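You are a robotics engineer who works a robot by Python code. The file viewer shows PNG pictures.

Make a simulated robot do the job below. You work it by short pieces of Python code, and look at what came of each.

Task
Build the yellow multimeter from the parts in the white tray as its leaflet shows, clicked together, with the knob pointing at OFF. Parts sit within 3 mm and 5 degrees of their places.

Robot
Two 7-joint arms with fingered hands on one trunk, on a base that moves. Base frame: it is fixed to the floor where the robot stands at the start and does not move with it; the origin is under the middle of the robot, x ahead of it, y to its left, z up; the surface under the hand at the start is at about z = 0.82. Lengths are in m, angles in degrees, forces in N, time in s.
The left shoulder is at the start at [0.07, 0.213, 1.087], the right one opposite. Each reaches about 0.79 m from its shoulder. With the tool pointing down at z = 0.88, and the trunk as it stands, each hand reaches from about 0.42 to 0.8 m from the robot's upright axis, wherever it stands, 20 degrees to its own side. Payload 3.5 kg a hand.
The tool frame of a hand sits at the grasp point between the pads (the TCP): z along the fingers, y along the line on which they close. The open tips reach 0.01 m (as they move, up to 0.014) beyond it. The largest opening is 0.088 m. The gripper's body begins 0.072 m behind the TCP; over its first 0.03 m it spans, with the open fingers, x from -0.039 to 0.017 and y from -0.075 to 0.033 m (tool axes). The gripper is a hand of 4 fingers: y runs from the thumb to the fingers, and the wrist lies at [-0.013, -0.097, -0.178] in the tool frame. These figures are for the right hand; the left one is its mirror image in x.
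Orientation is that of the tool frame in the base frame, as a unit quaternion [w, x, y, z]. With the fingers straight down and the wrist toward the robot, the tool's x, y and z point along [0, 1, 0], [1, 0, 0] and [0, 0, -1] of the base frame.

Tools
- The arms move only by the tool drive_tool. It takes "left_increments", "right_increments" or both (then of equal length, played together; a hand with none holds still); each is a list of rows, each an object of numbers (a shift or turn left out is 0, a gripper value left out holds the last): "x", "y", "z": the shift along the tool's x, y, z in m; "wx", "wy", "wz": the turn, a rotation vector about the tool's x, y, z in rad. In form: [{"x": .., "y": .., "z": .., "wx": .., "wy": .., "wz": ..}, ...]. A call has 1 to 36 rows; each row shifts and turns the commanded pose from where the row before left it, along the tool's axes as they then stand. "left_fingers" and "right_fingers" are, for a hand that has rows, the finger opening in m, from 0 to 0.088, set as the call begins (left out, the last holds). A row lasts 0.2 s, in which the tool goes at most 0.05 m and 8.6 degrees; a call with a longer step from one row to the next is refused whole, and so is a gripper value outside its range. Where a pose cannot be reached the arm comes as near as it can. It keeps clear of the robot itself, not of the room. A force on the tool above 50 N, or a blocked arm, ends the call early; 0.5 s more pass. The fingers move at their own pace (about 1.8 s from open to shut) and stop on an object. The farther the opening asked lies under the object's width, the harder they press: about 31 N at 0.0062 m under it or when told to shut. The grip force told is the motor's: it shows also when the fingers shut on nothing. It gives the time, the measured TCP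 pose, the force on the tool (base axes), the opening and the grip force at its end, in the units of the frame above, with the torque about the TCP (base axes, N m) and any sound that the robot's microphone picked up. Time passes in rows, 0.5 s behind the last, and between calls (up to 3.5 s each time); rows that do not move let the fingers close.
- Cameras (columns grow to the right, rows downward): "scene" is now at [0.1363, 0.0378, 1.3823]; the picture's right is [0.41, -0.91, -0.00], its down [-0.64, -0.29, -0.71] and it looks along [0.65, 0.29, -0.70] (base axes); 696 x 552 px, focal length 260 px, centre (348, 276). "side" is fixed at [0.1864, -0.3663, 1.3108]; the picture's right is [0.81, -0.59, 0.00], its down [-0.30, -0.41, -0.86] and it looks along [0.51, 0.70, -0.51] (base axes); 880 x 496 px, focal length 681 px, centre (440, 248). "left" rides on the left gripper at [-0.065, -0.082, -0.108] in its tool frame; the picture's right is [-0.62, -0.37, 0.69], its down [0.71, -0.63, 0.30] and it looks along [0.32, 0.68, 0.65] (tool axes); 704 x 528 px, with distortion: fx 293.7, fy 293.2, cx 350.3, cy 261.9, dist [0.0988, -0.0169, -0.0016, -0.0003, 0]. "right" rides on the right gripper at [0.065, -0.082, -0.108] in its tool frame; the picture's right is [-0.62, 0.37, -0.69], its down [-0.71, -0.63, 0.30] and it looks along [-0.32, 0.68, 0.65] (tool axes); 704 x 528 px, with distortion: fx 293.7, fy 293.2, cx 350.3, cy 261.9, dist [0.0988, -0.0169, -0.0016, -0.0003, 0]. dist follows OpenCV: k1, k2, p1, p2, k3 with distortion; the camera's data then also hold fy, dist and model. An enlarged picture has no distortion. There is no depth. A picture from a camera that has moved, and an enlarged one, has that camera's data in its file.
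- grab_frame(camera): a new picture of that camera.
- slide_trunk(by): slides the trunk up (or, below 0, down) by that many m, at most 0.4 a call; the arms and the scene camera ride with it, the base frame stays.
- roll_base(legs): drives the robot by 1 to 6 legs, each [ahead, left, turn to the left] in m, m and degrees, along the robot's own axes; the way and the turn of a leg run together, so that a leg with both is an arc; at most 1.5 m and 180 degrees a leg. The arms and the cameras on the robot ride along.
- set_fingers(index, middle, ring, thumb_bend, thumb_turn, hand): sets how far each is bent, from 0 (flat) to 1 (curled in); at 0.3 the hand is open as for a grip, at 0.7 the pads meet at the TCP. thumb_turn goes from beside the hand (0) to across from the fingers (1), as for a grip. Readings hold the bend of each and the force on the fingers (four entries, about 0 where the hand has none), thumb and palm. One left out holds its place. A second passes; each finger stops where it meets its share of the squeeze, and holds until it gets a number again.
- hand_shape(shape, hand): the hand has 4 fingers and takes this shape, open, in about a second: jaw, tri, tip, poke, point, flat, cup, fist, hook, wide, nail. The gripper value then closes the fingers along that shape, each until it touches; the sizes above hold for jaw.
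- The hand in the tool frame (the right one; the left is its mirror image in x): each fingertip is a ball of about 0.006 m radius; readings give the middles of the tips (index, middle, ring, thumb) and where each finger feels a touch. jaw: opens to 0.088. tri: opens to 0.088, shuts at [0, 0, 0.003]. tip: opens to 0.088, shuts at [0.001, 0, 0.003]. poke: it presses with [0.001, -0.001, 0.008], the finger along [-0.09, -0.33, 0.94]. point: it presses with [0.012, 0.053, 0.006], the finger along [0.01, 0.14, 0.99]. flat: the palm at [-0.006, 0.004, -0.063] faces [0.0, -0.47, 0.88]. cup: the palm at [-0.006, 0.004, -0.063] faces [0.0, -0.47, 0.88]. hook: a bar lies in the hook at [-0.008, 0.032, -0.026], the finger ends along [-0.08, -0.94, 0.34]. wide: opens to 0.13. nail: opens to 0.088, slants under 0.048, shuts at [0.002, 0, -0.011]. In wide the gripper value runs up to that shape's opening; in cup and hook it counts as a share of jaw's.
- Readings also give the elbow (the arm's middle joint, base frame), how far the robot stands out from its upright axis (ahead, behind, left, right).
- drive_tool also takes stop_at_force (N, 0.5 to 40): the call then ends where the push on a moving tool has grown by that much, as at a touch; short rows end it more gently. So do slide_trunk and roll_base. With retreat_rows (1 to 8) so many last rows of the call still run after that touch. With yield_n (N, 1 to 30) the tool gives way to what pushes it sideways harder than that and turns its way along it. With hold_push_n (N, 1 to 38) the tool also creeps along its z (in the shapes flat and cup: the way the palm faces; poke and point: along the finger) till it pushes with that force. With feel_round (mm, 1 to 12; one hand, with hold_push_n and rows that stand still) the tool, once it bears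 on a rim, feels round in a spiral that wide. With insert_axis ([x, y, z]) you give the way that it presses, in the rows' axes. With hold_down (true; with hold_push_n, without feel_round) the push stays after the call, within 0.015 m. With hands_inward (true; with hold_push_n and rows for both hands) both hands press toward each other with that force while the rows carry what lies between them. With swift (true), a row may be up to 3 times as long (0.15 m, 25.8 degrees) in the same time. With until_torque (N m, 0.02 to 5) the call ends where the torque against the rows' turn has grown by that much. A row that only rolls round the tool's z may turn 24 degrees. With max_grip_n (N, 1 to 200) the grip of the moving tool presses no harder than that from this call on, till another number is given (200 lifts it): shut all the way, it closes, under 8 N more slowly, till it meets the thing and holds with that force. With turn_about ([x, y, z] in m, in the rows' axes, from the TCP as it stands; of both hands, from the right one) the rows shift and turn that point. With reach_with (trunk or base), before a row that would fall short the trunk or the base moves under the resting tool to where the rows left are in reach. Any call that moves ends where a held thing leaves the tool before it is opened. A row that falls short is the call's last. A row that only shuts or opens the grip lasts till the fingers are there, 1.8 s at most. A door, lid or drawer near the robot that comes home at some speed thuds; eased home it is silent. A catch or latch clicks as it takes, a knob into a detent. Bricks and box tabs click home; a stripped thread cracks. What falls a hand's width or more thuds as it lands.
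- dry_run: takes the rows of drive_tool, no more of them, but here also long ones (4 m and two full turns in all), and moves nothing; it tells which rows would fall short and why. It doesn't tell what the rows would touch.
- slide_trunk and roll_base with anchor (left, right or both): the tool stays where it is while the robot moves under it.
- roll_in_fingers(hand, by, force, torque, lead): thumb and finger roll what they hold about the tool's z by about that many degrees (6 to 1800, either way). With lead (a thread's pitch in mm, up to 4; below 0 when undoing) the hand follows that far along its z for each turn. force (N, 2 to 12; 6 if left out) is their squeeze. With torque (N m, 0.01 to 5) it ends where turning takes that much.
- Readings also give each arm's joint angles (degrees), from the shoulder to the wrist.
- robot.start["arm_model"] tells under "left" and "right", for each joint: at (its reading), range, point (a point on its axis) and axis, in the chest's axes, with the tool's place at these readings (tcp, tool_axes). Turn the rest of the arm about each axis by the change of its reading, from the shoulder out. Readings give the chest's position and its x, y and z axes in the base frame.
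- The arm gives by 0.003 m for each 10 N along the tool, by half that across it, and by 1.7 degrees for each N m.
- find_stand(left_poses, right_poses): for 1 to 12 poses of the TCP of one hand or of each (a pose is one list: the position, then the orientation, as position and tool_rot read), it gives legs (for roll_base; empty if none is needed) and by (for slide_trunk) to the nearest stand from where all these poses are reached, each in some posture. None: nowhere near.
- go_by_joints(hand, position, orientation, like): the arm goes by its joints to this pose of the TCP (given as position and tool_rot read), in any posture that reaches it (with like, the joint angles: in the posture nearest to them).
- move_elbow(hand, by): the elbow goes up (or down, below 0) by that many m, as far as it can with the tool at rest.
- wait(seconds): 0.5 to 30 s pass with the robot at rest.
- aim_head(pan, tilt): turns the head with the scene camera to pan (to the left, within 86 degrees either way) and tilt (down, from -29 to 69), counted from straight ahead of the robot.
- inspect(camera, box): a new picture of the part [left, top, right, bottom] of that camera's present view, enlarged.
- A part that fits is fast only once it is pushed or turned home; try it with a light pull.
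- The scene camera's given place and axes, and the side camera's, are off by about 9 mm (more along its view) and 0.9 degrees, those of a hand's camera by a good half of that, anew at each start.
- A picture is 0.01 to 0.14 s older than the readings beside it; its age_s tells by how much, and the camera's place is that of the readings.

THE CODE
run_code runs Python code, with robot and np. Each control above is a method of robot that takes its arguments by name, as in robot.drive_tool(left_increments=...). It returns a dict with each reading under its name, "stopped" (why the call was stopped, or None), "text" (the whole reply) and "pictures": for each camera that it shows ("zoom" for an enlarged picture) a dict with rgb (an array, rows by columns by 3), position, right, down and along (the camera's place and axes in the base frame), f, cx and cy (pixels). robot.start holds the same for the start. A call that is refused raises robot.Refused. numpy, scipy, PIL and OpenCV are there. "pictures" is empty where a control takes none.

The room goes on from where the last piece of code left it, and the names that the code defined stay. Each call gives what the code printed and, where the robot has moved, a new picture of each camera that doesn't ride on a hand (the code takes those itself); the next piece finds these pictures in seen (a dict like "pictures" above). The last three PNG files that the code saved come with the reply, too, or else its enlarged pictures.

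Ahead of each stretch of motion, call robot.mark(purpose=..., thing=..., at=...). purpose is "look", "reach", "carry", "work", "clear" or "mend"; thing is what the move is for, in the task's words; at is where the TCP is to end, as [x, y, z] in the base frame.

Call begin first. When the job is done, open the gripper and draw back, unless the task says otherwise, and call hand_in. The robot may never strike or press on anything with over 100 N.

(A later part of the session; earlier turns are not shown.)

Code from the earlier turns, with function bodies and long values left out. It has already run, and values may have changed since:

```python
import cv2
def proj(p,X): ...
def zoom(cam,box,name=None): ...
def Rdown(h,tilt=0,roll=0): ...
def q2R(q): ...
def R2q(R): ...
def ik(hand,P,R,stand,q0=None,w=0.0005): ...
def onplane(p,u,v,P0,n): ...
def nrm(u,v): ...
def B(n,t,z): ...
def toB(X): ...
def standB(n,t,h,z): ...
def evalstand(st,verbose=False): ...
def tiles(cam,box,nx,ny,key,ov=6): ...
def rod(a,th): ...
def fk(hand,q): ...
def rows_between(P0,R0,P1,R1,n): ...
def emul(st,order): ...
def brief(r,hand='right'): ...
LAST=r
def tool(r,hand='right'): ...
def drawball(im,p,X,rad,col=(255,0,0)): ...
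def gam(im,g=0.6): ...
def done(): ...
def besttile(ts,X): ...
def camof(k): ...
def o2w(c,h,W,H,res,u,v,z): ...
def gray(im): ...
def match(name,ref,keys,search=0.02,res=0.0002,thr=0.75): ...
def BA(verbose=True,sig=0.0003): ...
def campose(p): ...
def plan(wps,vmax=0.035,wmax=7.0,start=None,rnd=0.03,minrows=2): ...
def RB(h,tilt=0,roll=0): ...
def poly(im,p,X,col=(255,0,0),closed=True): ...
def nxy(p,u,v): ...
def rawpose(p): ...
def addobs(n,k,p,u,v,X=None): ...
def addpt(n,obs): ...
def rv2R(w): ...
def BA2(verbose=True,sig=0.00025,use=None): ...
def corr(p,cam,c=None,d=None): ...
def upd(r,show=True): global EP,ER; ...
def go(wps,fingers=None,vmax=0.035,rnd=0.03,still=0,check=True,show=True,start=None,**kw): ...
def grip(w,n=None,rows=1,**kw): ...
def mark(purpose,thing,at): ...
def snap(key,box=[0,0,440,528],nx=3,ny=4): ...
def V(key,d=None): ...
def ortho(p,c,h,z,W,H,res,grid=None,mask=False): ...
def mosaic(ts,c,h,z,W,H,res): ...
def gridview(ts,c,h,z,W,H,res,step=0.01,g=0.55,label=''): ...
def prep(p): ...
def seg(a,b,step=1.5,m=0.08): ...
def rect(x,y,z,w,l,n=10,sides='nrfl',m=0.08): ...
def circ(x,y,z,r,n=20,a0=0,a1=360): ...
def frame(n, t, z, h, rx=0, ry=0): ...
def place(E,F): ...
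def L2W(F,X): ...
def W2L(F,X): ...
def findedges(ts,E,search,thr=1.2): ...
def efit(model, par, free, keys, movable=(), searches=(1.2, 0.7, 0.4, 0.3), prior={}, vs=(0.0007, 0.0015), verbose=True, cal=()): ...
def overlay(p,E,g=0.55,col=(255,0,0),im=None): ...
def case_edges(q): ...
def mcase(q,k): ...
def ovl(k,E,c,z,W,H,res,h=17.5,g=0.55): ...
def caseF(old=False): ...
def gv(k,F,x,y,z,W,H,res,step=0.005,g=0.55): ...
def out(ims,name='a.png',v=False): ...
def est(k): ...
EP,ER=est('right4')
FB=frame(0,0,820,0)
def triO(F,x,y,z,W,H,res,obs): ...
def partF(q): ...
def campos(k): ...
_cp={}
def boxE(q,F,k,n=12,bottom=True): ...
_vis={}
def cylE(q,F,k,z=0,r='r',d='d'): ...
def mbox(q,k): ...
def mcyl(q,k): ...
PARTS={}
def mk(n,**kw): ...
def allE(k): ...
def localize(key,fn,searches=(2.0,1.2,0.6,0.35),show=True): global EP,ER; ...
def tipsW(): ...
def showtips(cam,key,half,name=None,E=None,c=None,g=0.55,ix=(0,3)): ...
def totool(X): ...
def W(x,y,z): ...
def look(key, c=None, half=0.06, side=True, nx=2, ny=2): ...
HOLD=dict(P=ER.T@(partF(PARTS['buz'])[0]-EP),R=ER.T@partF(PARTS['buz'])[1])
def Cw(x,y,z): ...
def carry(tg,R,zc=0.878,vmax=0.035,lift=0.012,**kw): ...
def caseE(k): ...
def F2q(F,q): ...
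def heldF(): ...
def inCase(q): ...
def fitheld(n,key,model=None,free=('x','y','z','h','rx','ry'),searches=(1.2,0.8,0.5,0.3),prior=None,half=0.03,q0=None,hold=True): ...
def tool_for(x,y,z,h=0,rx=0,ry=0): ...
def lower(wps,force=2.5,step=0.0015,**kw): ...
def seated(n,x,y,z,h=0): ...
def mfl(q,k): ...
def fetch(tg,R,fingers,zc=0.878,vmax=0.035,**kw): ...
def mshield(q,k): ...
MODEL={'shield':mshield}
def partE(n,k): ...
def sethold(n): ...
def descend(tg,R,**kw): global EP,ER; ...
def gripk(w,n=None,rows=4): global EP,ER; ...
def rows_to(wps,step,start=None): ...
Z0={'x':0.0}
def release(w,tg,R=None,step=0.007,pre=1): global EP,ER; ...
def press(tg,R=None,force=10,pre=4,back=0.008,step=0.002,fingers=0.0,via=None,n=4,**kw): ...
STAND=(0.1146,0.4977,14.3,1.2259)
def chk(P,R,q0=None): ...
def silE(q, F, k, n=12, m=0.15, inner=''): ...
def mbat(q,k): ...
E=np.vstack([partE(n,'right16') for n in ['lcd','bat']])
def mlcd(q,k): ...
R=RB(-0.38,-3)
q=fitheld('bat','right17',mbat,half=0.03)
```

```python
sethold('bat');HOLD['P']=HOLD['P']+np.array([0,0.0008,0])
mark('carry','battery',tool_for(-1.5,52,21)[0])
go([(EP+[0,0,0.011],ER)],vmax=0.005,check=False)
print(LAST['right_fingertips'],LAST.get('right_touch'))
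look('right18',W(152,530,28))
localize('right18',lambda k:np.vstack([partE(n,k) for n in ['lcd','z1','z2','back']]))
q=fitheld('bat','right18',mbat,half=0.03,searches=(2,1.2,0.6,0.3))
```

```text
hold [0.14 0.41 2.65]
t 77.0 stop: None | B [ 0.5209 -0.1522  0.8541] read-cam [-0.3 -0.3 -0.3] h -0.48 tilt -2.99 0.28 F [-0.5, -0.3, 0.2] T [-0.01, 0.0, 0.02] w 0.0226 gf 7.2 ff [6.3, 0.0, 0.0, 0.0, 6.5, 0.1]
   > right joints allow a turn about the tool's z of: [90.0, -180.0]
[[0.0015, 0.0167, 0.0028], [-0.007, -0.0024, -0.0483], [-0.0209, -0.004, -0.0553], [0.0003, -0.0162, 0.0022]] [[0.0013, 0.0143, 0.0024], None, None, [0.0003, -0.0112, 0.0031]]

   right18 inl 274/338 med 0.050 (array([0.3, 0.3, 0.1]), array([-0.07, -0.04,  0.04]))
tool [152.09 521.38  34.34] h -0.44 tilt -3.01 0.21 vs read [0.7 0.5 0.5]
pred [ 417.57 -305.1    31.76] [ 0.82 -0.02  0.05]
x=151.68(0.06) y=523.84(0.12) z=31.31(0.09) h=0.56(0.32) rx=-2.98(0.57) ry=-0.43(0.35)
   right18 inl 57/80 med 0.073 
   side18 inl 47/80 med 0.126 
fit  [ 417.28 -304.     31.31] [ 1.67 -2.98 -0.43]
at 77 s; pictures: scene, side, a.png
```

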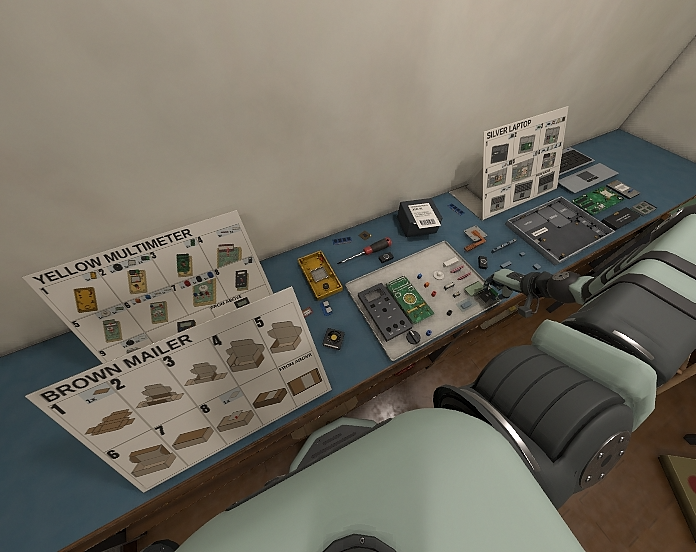

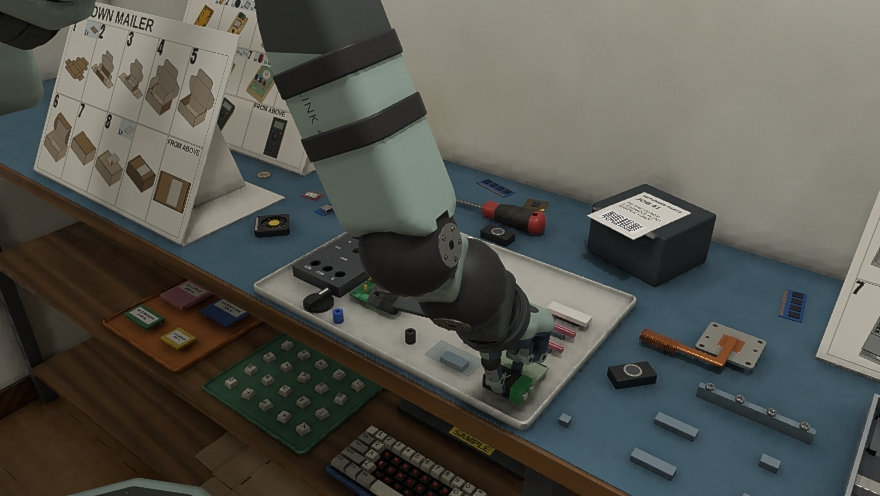

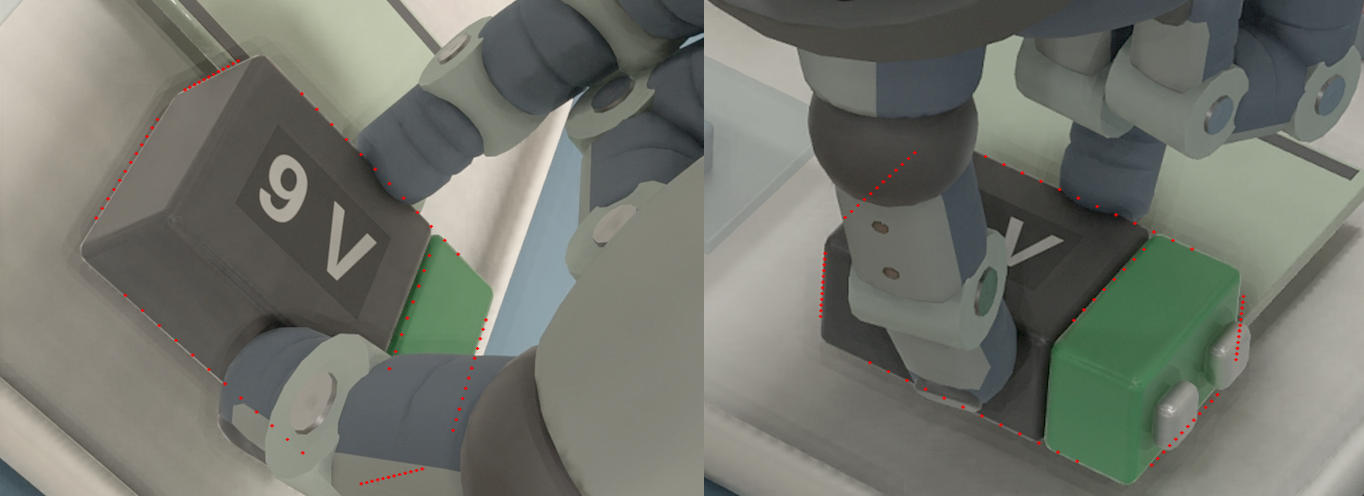

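```python
pa=zoom('right',[240,240,400,390])
r=upd(robot.wait(seconds=2));print(r['right_fingertips'],r.get('right_touch'))
pb=zoom('right',[240,240,400,390])
def shift(pa,pb,box):
    l,t,r_,b=box;A=gray(pa['rgb']);Bm=gray(pb['rgb']);S=cv2.matchTemplate(Bm[t-15:b+15,l-15:r_+15],A[t:b,l:r_],cv2.TM_CCOEFF_NORMED);_,sm,_,(u,v)=cv2.minMaxLoc(S)
    du=(S[v,u-1]-S[v,u+1])/(2*(S[v,u-1]-2*sm+S[v,u+1])); dv=(S[v-1,u]-S[v+1,u])/(2*(S[v-1,u]-2*sm+S[v+1,u]));return round(u+du-15,2),round(v+dv-15,2),round(sm,2)
u,v=proj(corr(pa,'right18'),partF(q)[0])[0].astype(int)
print(u,v,shift(pa,pb,(u-90,v-90,u+30,v+30)),'mm/px',150/pa['f'])
out([gam(pa['rgb']),gam(pb['rgb'])])
```

```text
t 79.0 stop: None | B [ 0.5208 -0.1522  0.8539] read-cam [-0.3 -0.3 -0.3] h -0.50 tilt -2.99 0.30 F [-1.2, -0.7, -0.7] T [0.0, -0.01, 0.02] w 0.0226 gf 7.0 ff [6.4, 0.1, 0.1, 0.0, 6.4, 0.1]
[[0.0015, 0.0167, 0.0028], [-0.007, -0.0024, -0.0483], [-0.0209, -0.004, -0.0553], [0.0003, -0.0162, 0.0022]] [[0.0009, 0.0134, 0.0023], None, None, [-0.0002, -0.0114, 0.003]]
411 273 (np.float32(0.01), np.float32(-0.01), 1.0) mm/px 0.14416146083613648
at 79 s; pictures: scene, side, a.png
```

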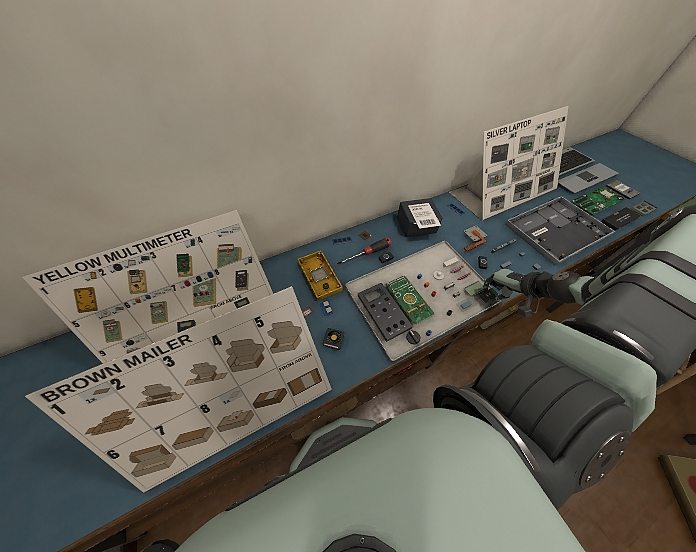

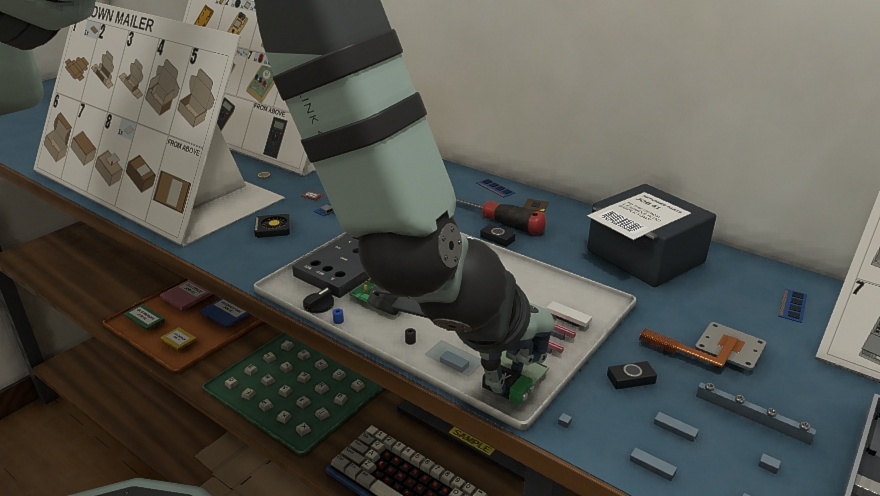

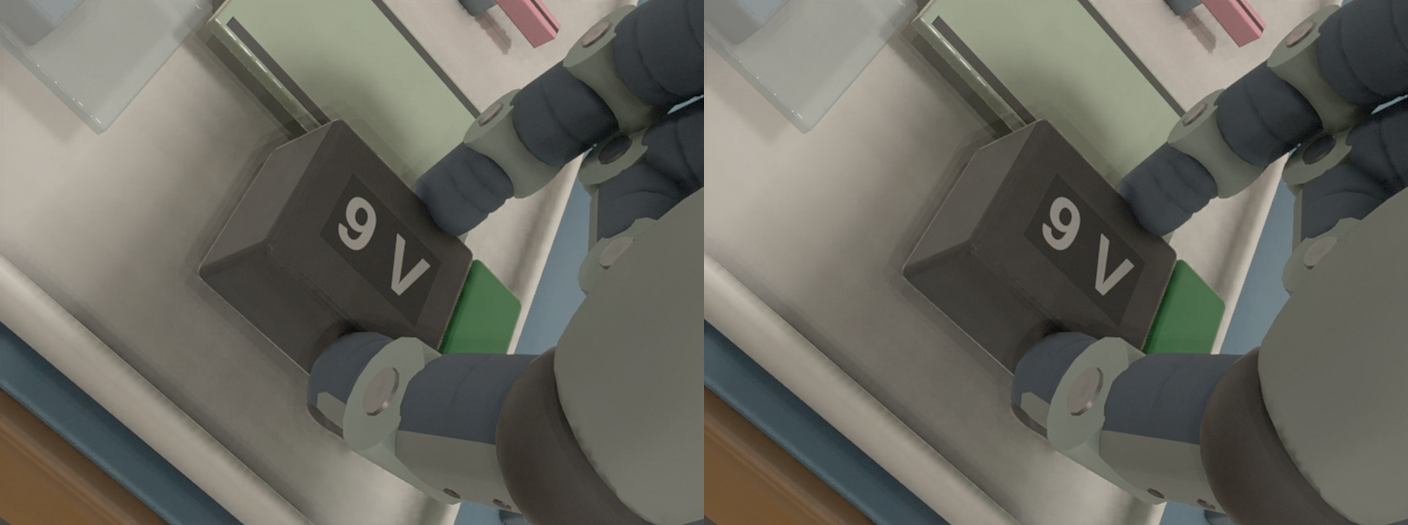

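```python
EP,ER=est('right18')
tg,Rt=tool_for(-1.5,52,35)
mark('carry','battery',tool_for(-1.5,52,21)[0])
carry(tg,Rt,zc=0.882,vmax=0.026,lift=0.008)
print(LAST['right_fingertips'],LAST.get('right_touch'),LAST['right_joint angles'])
look('right19');localize('right19',caseE)
q=fitheld('bat','right19',mbat,half=0.035,searches=(2,1.2,0.6,0.3))
```

```text
t 85.1 stop: None | B [0.8849 0.2613 0.8579] read-cam [-0.4 -1.3  0.1] h -1.81 tilt -5.96 0.68 F [-1.2, 0.3, -0.6] T [0.0, 0.01, -0.02] w 0.0226 gf 6.8 ff [6.5, 0.0, 0.0, 0.0, 6.5, 0.1]
   > right joints allow a turn about the tool's z of: [60.0, -80.0]
[[0.0015, 0.0167, 0.0028], [-0.007, -0.0024, -0.0483], [-0.0209, -0.004, -0.0553], [0.0017, -0.0166, 0.0016]] [[0.001, 0.0146, 0.0031], None, None, [0.001, -0.0119, 0.0035]] [100.6, 11.3, 29.1, 77.0, 18.2, 19.2, -19.7]

   right19 inl 167/380 med 0.059 (array([-1. , -0.1, -0.2]), array([-0.01,  0.  ,  0.12]))
tool [-261.58  884.1    37.69] h -1.69 tilt -5.95 0.67 vs read [-0.5  1.3 -0.3]
pred [-3.34 50.77 34.8 ] [ 0.46 -0.03 -0.02]
x=-261.98(0.05) y=886.38(0.10) z=35.23(0.06) h=-1.69(0.32) rx=0.92(0.45) ry=0.77(0.25)
   right19 inl 51/80 med 0.081 
   side19 inl 54/80 med 0.149 
fit  [-3.36 50.42 35.23] [-0.58  0.92  0.77]
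at 85 s; pictures: scene, side, a.png
```

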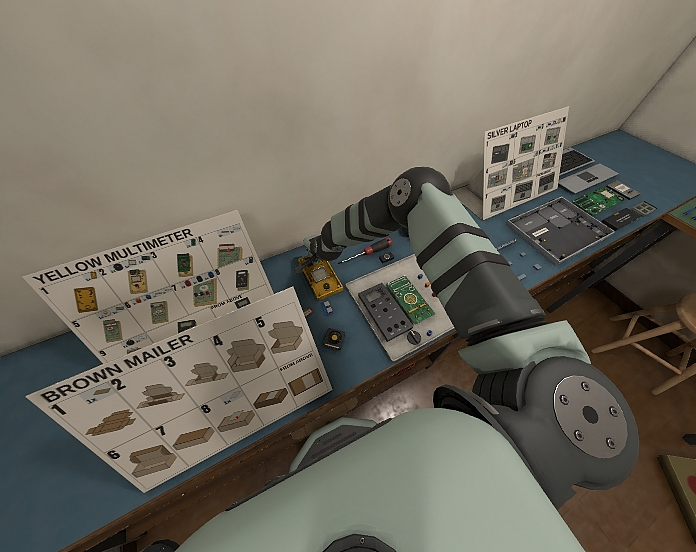

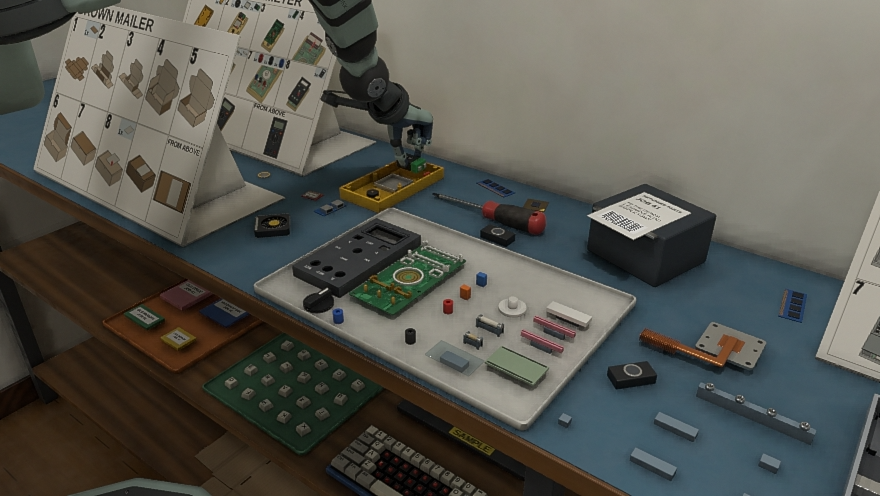

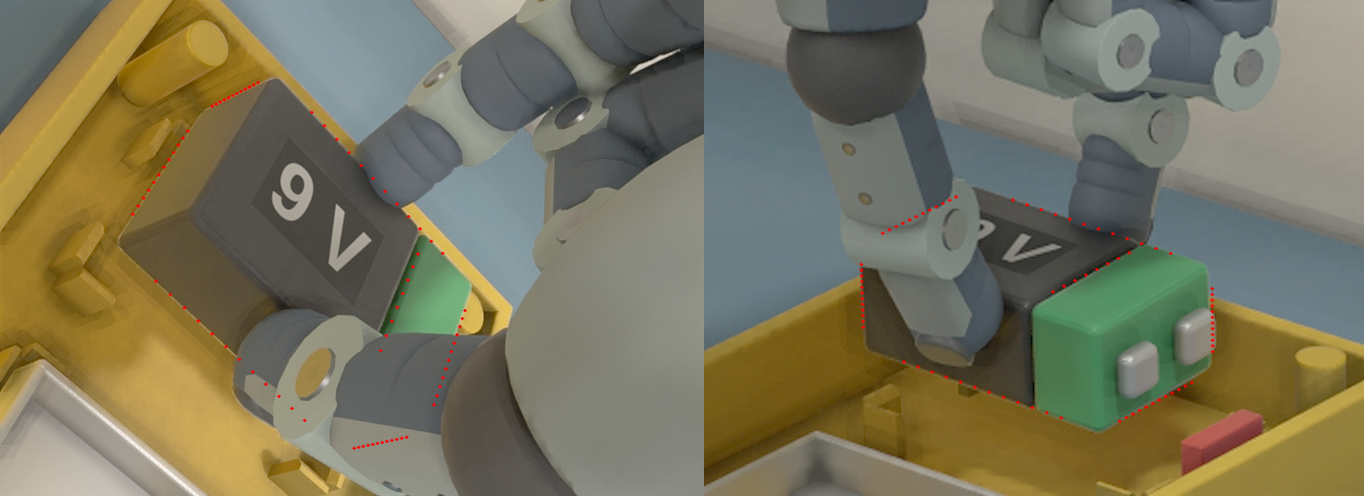

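```python
F=caseF()
a=[gv(k,F,-21,52,3.8,360,600,0.00007,step=0.002) for k in ['right19','right15','side15']]+[gv('right15',F,23,52,3.8,360,600,0.00007,step=0.002)]
out(a)
```

```text
at 85 s; pictures: a.png
```

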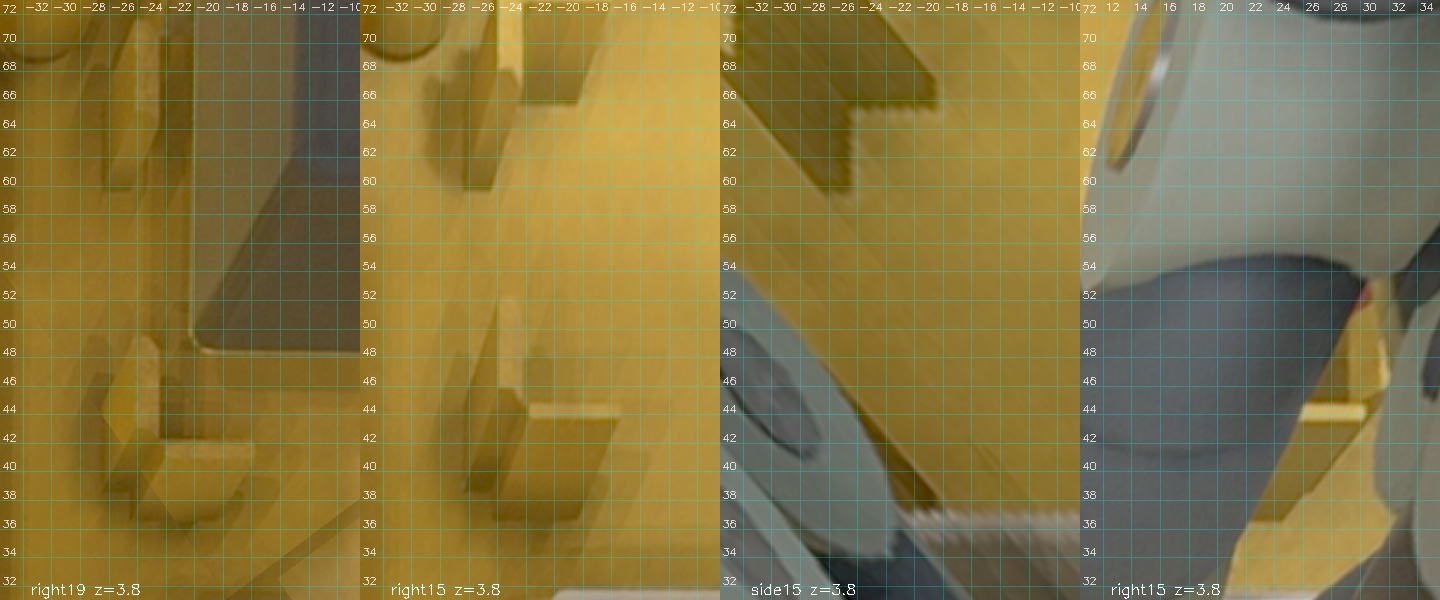

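```python
r=lower([tool_for(-1.5,52,32),tool_for(-1.5,52,20.0)],force=3,step=0.002)
print(LAST['right_fingertips'],LAST.get('right_touch'))
look('right20');localize('right20',caseE)
q=fitheld('bat','right20',mbat,half=0.035,searches=(2,1.2,0.6,0.3))
```

```text
t 87.5 stop: None | B [0.8866 0.2584 0.8439] read-cam [-1.6 -0.6  0.4] h -1.74 tilt -4.93 0.01 F [0.9, 0.7, 0.0] T [-0.02, 0.0, 0.0] w 0.0226 gf 7.4 ff [6.8, 0.0, 0.0, 0.0, 6.6, 0.1]
   > right joints allow a turn about the tool's z of: [50.0, -80.0]
[[0.0015, 0.0167, 0.0028], [-0.007, -0.0024, -0.0483], [-0.0209, -0.004, -0.0553], [0.0017, -0.0166, 0.0016]] [[0.0012, 0.0141, 0.0028], None, None, [0.0015, -0.012, 0.0029]]

   right20 inl 160/380 med 0.059 (array([-1.5,  0.6, -0.4]), array([ 0.03, -0.02,  0.12]))
tool [-259.65  885.52   23.56] h -1.63 tilt -4.97 0.04 vs read [ 0.3  1.4 -0.7]
pred [-1.43 51.83 21.06] [-0.58 -0.07  0.14]
x=-259.70(0.06) y=887.81(0.09) z=21.12(0.06) h=-0.17(0.34) rx=1.03(0.44) ry=0.92(0.26)
   right20 inl 51/80 med 0.060 
   side20 inl 47/80 med 0.176 
fit  [-1.11 51.89 21.12] [0.94 1.03 0.92]
at 88 s; pictures: scene, side, a.png
```

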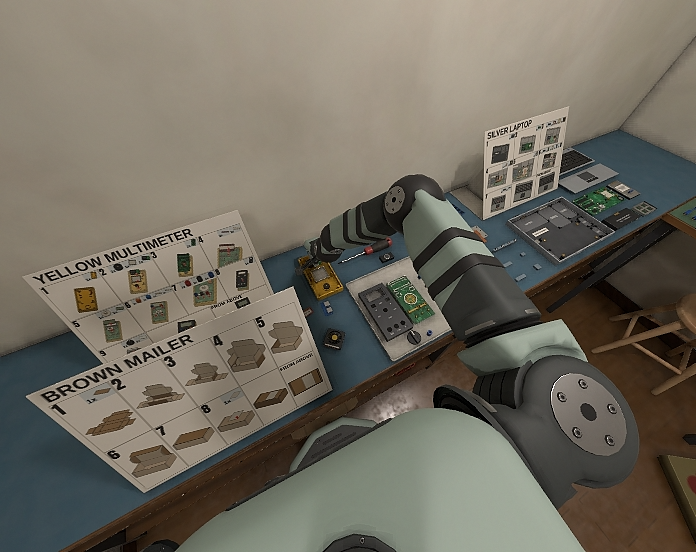

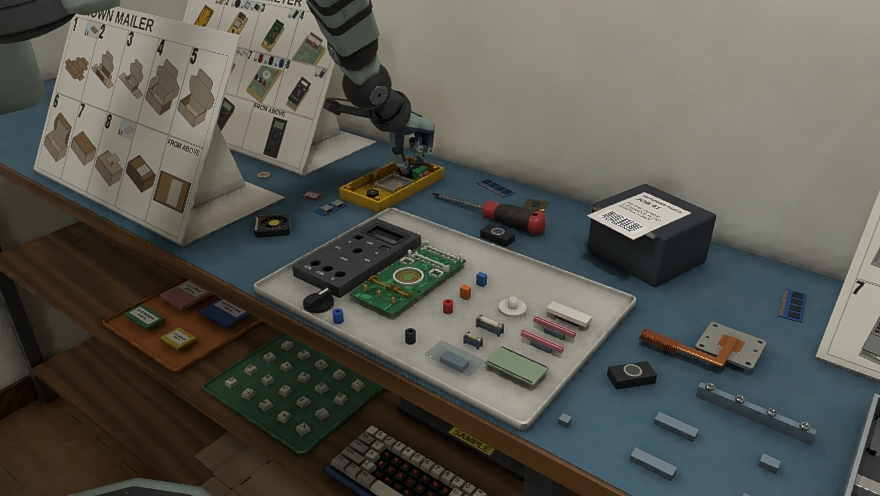

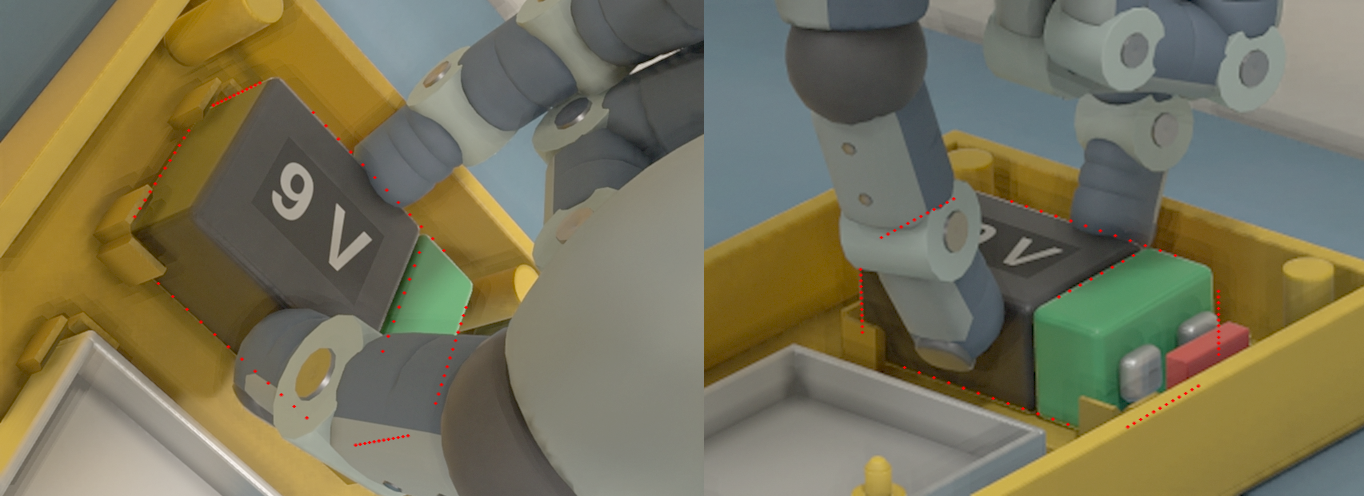

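```python
mark('work','battery',EP)
r=upd(robot.drive_tool(right_increments=[{'z':0.001}]*6+[Z0]*2,stop_at_force=6))
mark('clear','battery',Cw(0,52,50))
release(0.029,Cw(-1.5,50,52),RB(0),step=0.01)
look('right21',Cw(0,52,20));localize('right21',caseE)
q=fitheld('bat','right21',mbat,half=0.035,q0=seated('bat',-1.5,52,20.9),hold=False,searches=(1.2,0.6,0.3))
```

```text
t 89.2 stop: stopped in row 6 (right hand): the force on the tool changed by as much as was asked; the commanded pose now lies on the row's line, as far along as the tool got | B [0.886  0.2583 0.8419] read-cam [ 0.7 -0.3  1.1] h -1.79 tilt -5.03 0.07 F [0.7, 0.3, 2.0] T [-0.06, 0.02, -0.01] w 0.0225 gf 7.1 ff [6.4, 0.0, 0.0, 0.1, 6.7, 0.0]
   > right joints allow a turn about the tool's z of: [50.0, -80.0]
   > stopped in row 6 (right hand): the force on the tool changed by as much as was asked; the commanded pose now lies on the row's line, as far along as the tool got
t 91.5 stop: None | B [0.8859 0.2597 0.8708] read-cam [-1.9 -0.2 -0. ] h 0.30 tilt -0.00 -0.01 F [-0.1, 0.0, 0.8] T [0.02, -0.01, -0.03] w 0.0281 gf 0.0 ff [0.0, 0.0, 0.0, 0.1, 0.0, 0.1]
   > right joints allow a turn about the tool's z of: [50.0, -70.0]

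   right21 inl 191/380 med 0.050 (array([-1.5,  1. , -0. ]), array([-0.  , -0.01,  0.11]))
tool [-261.22  884.99   50.79] h 0.41 tilt -0.01 -0.02 vs read [ 0.5  1.4 -0. ]
pred [-1.5 52.  20.9] [-0.  0.  0.]
x=-259.58(0.05) y=887.90(0.09) z=20.70(0.05) h=-0.94(0.27) rx=-0.08(0.42) ry=0.73(0.21)
   right21 inl 57/80 med 0.095 
   side21 inl 67/80 med 0.071 
fit  [-0.99 51.98 20.7 ] [ 0.18 -0.08  0.73]
at 92 s; pictures: scene, side, a.png
```

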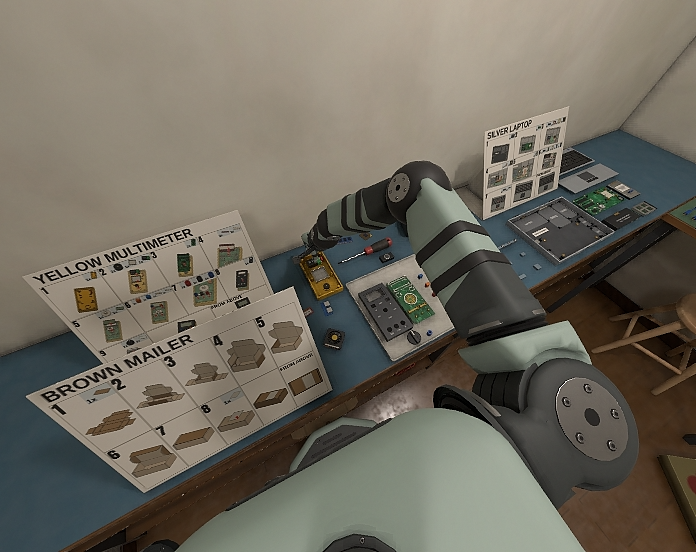

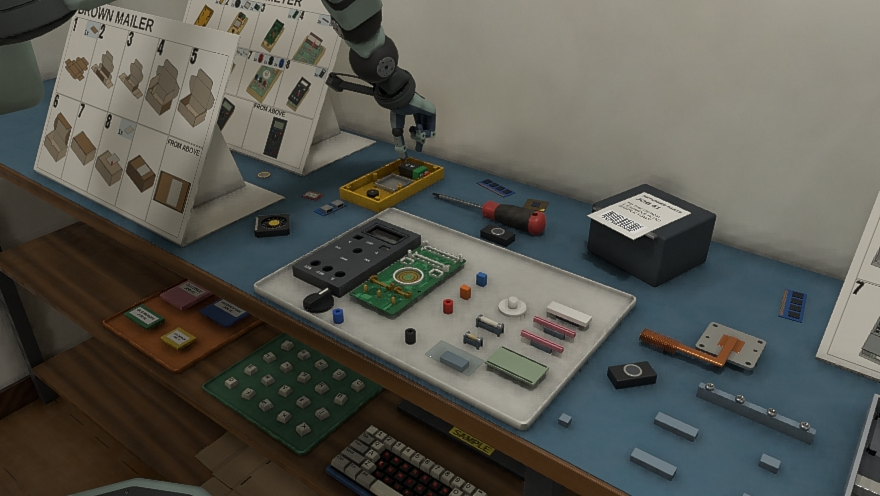

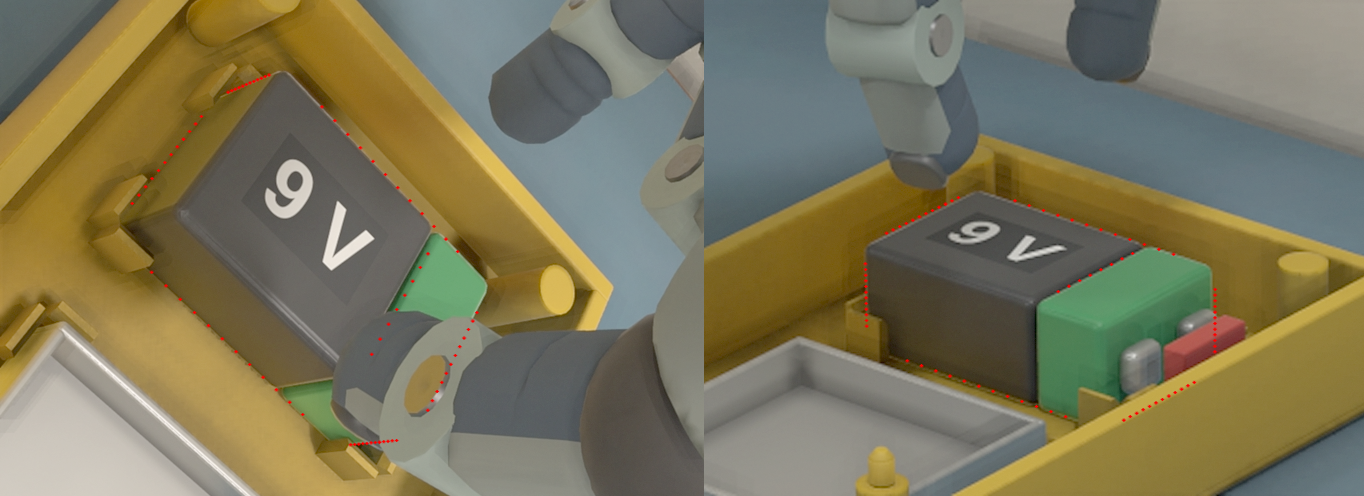

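```python
out([gv(k,FB,-62,632,13.4,520,900,0.0002,step=0.01,g=0.7) for k in ['left0','scene1','side1']])
out([gv(k,FB,-58,660,13.4,700,900,0.00013,step=0.01,g=0.7) for k in ['right5','right6']],'b.png')
```

```text
at 92 s; pictures: a.png, b.png
```

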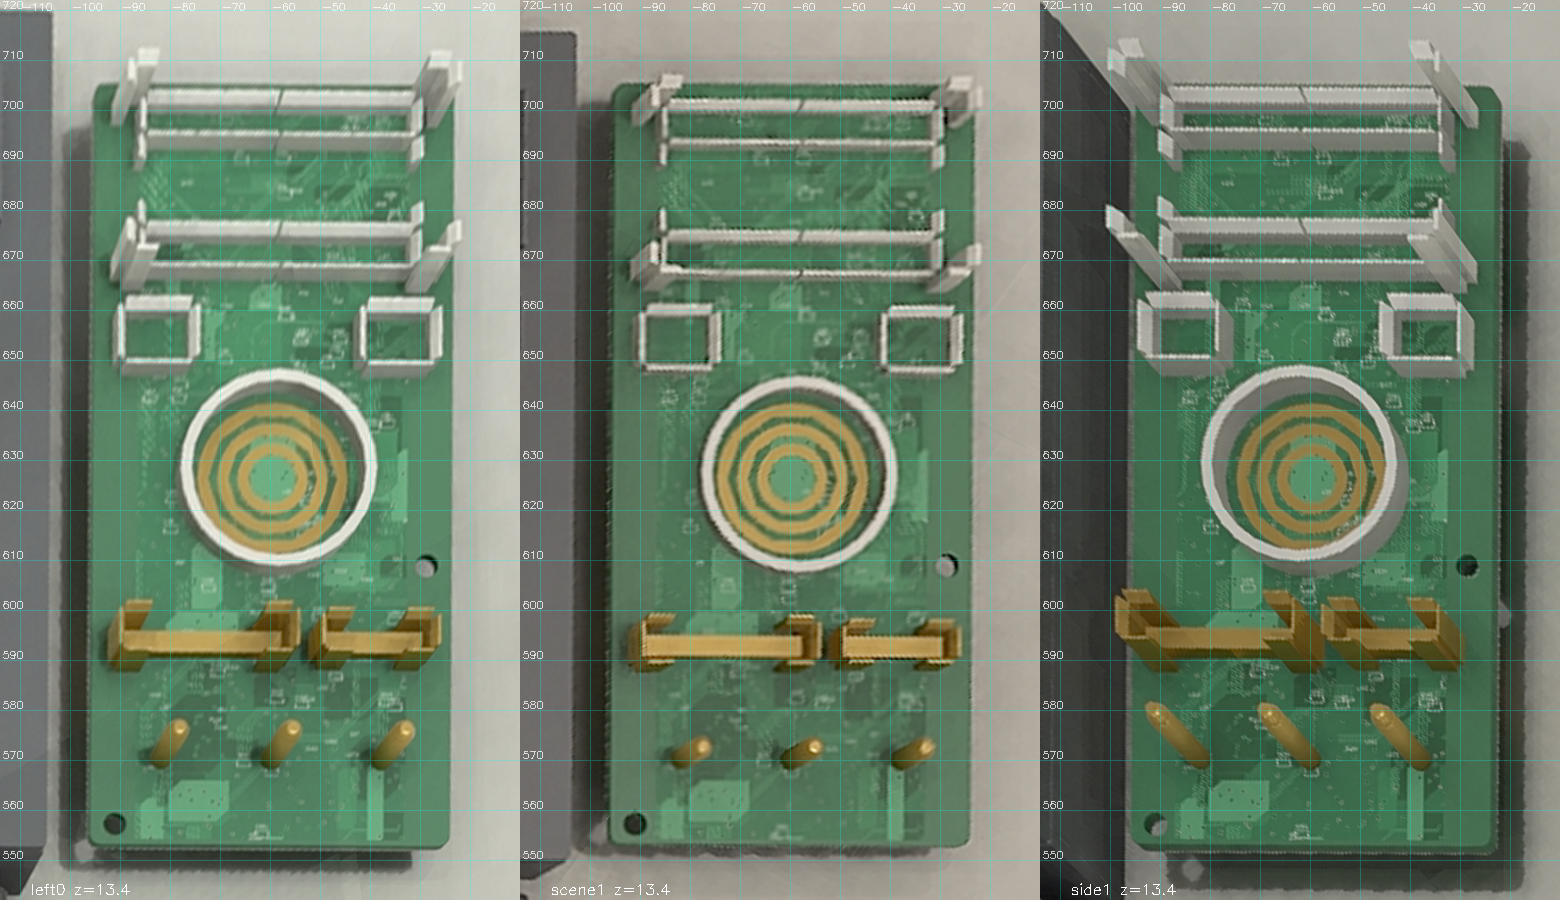

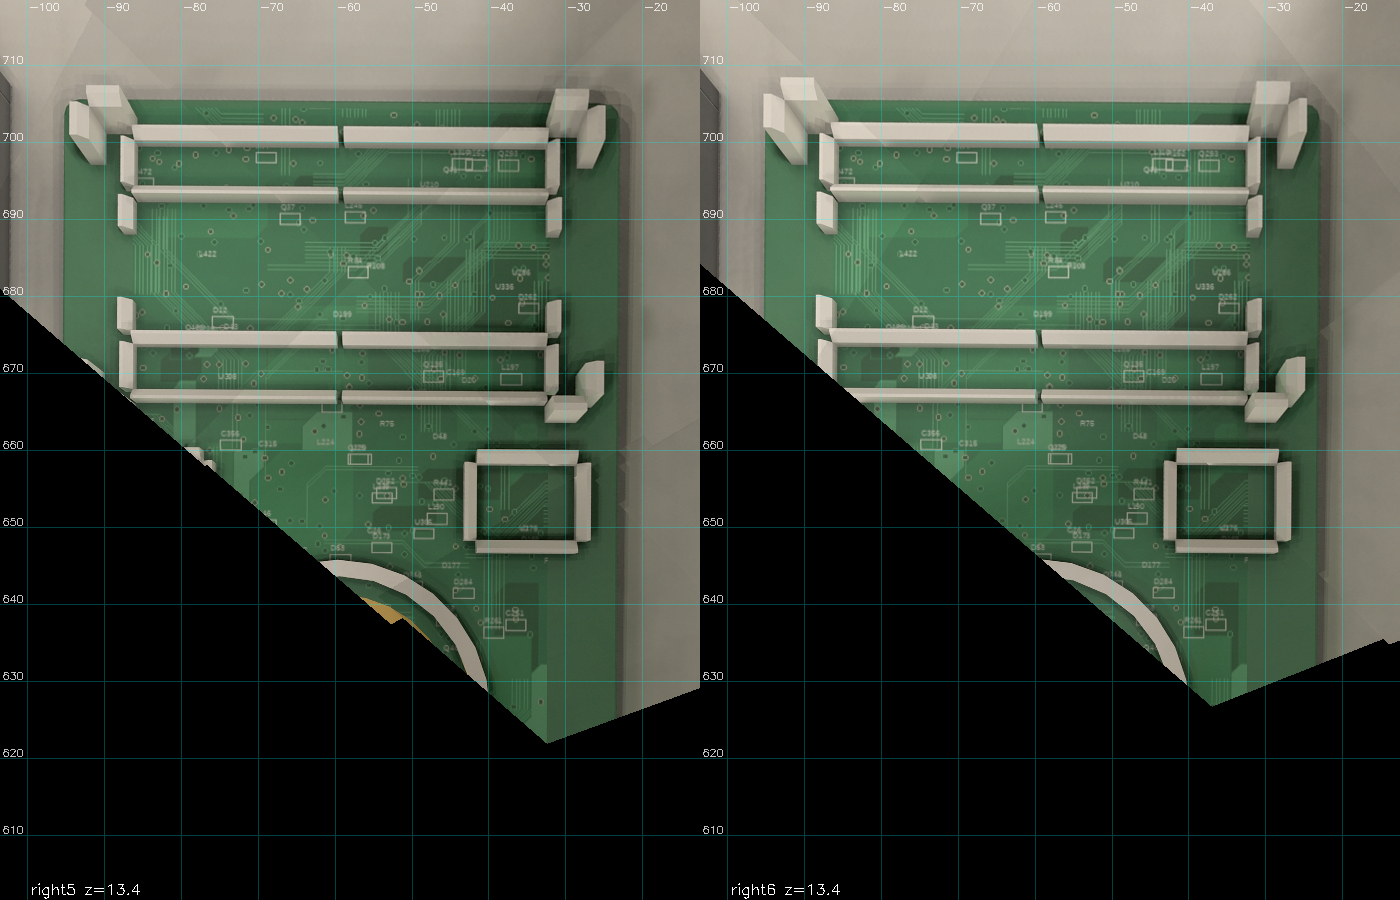

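```python
def pcb_edges(q):
    return np.vstack([rect(0,0,0,q['w'],q['l'],24,m=0.05),circ(-31,-72,0,q['rh'],14),circ(31,-20,0,q['rh'],14),circ(0,q['gy'],q['gz'],q['go'],36),circ(0,q['gy'],q['gz'],q['gi'],36)])
def mpcb(q,k): return place(pcb_edges(q),partF(q))
PARTS['pcb']=dict(id='pcb',x=-59.8,y=629,z=13.4,h=-0.38,w=72,l=152,rh=2.2,gy=-2,gz=2.6,go=19.6,gi=17.6);MODEL['pcb']=mpcb
q=efit(mpcb,PARTS['pcb'],['x','y','z','h','w','l','rh','gy','gz','go','gi'],['left0','scene1','side1','right5','right6'],searches=(0.8,0.5,0.3));PARTS['pcb']=q
out([gv(k,FB,-148,620,20.3,520,1000,0.00021,step=0.01,g=0.55) for k in ['left0','scene1','side1']])
```

```text
x=-59.60(0.02) y=629.27(0.04) z=13.37(0.04) h=-0.38(0.03) w=72.06(0.06) l=152.25(0.05) rh=2.17(0.04) gy=-3.00(0.05) gz=2.76(0.06) go=19.40(0.03) gi=17.23(0.03)
   left0 inl 173/196 med 0.072 
   scene1 inl 182/196 med 0.064 
   side1 inl 161/196 med 0.036 
   right5 inl 55/196 med 0.057 
   right6 inl 49/196 med 0.044
at 92 s; pictures: a.png
```

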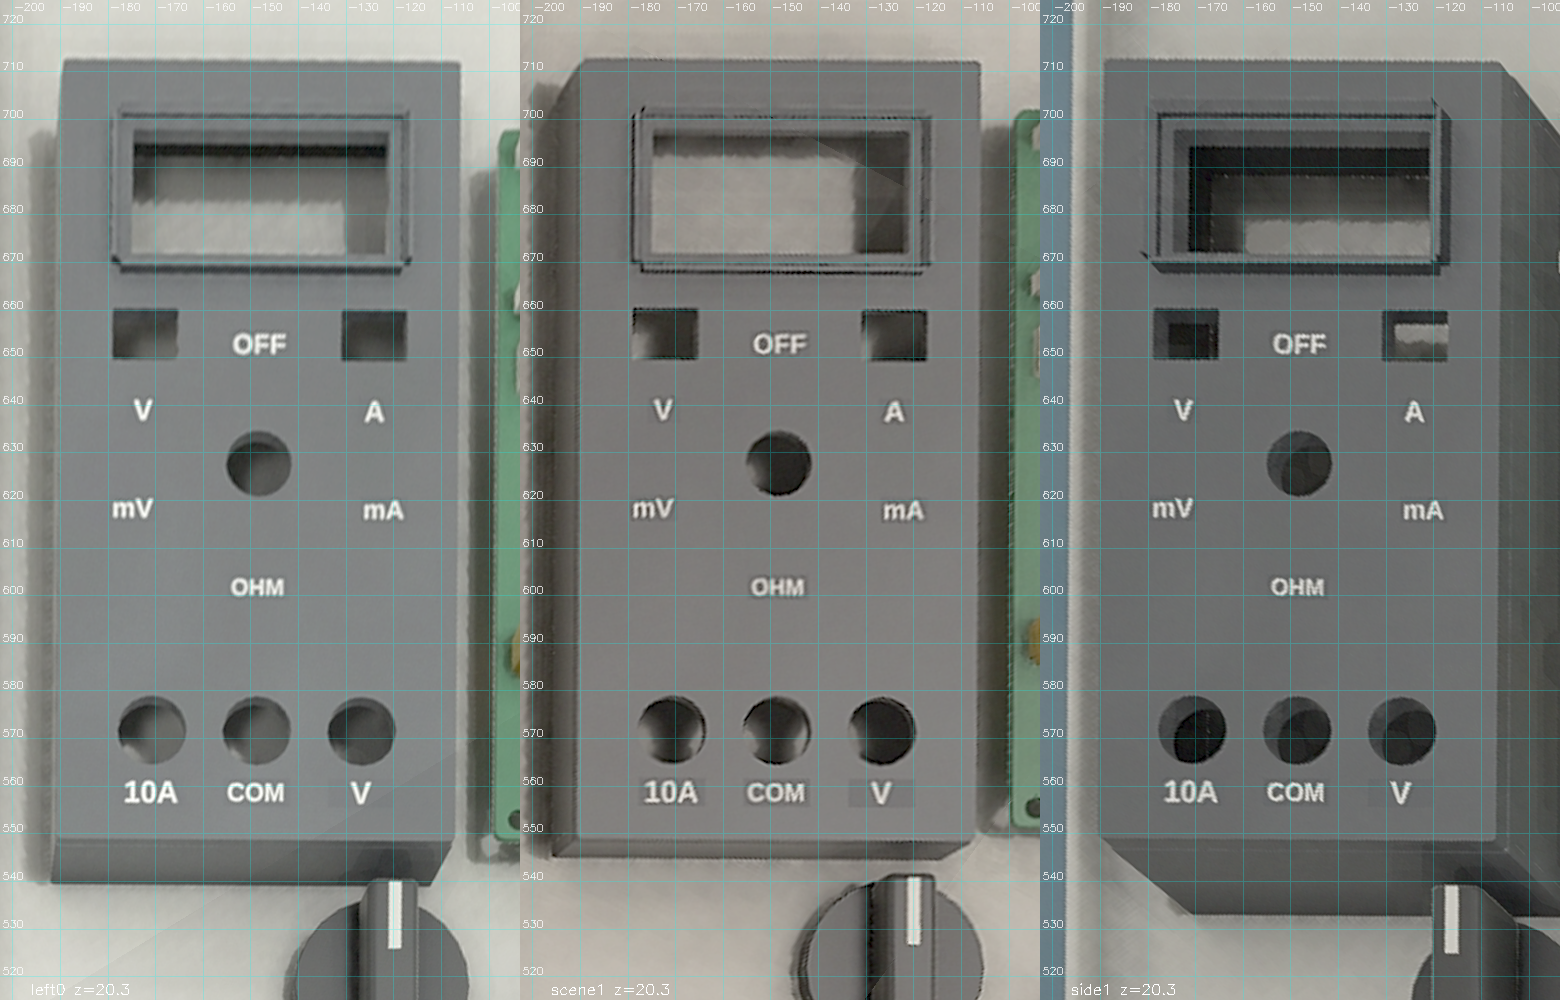

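```python
def cov_edges(q):
    return np.vstack([rect(0,0,0,q['w'],q['l'],24,m=0.05),circ(0,-3,0,q['rk'],16),circ(0,q['jy'],0,q['rj'],16),circ(q['jx'],q['jy'],0,q['rj'],16),circ(-q['jx'],q['jy'],0,q['rj'],16),rect(q['bx'],q['by'],0,q['bw'],q['bl'],5,m=0.2),rect(-q['bx'],q['by'],0,q['bw'],q['bl'],5,m=0.2)])
def mcov(q,k): return place(cov_edges(q),partF(q))
PARTS['cov']=dict(id='cov',x=-148.6,y=630.5,z=20.3,h=-0.38,w=84,l=164,rk=6.8,jy=-59,jx=22,rj=7.1,bx=24,by=24,bw=13.6,bl=10.6);MODEL['cov']=mcov
q=efit(mcov,PARTS['cov'],[a for a in PARTS['cov'] if a!='id'],['left0','scene1','side1'],searches=(0.8,0.5,0.3));PARTS['cov']=q
EP,ER=est('right21')
mark('reach','circuit board',W(-59,629.3,16))
fetch(W(-55.5,629.3,36),RB(89.62),0.075,zc=0.882)
look('right22',W(-75,629,20))
localize('right22',lambda k:np.vstack([partE(n,k) for n in ['pcb','cov']]))
print(LAST['right_fingertips'],W2L(FB,tipsW()[[0,3]]),LAST['right_joint angles'])
showtips('right','right22',0.03,'a.png',np.vstack([partE(n,0) for n in ['pcb','cov']]),c=tipsW()[0]-[0,0,0.004]);showtips('side','side22',0.04,'b.png',np.vstack([partE(n,0) for n in ['pcb','cov']]));
```

```text
x=-148.31(0.02) y=630.73(0.04) z=20.21(0.03) h=-0.40(0.03) w=83.81(0.06) l=163.83(0.06) rk=6.76(0.05) jy=-59.04(0.05) jx=22.01(0.05) rj=7.11(0.03) bx=24.05(0.05) by=24.10(0.06) bw=13.78(0.09) bl=10.83(0.10)
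   left0 inl 184/200 med 0.040 
   scene1 inl 194/200 med 0.048 
   side1 inl 199/200 med 0.031 
t 96.0 stop: None | B [0.6304 0.0558 0.8562] read-cam [-1.3  0.3 -2. ] h 89.40 tilt 0.31 -0.11 F [0.1, -0.2, 0.3] T [0.0, 0.03, 0.01] w 0.0764 gf 0.1 ff [0.0, 0.1, 0.0, 0.1, 0.0, 0.1]
   > right joints allow a turn about the tool's z of: [120.0, -110.0]

   right22 inl 322/396 med 0.050 (array([-0.6, -0.7, -0.8]), array([ 0.01, -0.11,  0.04]))
tool [-55.25 629.78  35.5 ] h 89.43 tilt 0.33 -0.22 vs read [ 0.9 -1.   1.3]
[[-0.001, 0.0433, 0.0038], [-0.0072, -0.0038, -0.0401], [-0.0204, -0.0061, -0.0473], [0.0002, -0.0441, 0.0031]] [[-98.5174 631.224   31.4568]
 [-11.139  629.1555  32.6525]] [113.7, 40.2, -13.8, 87.4, -32.9, -42.6, -116.5]
at 96 s; pictures: scene, side, a.png, b.png
```

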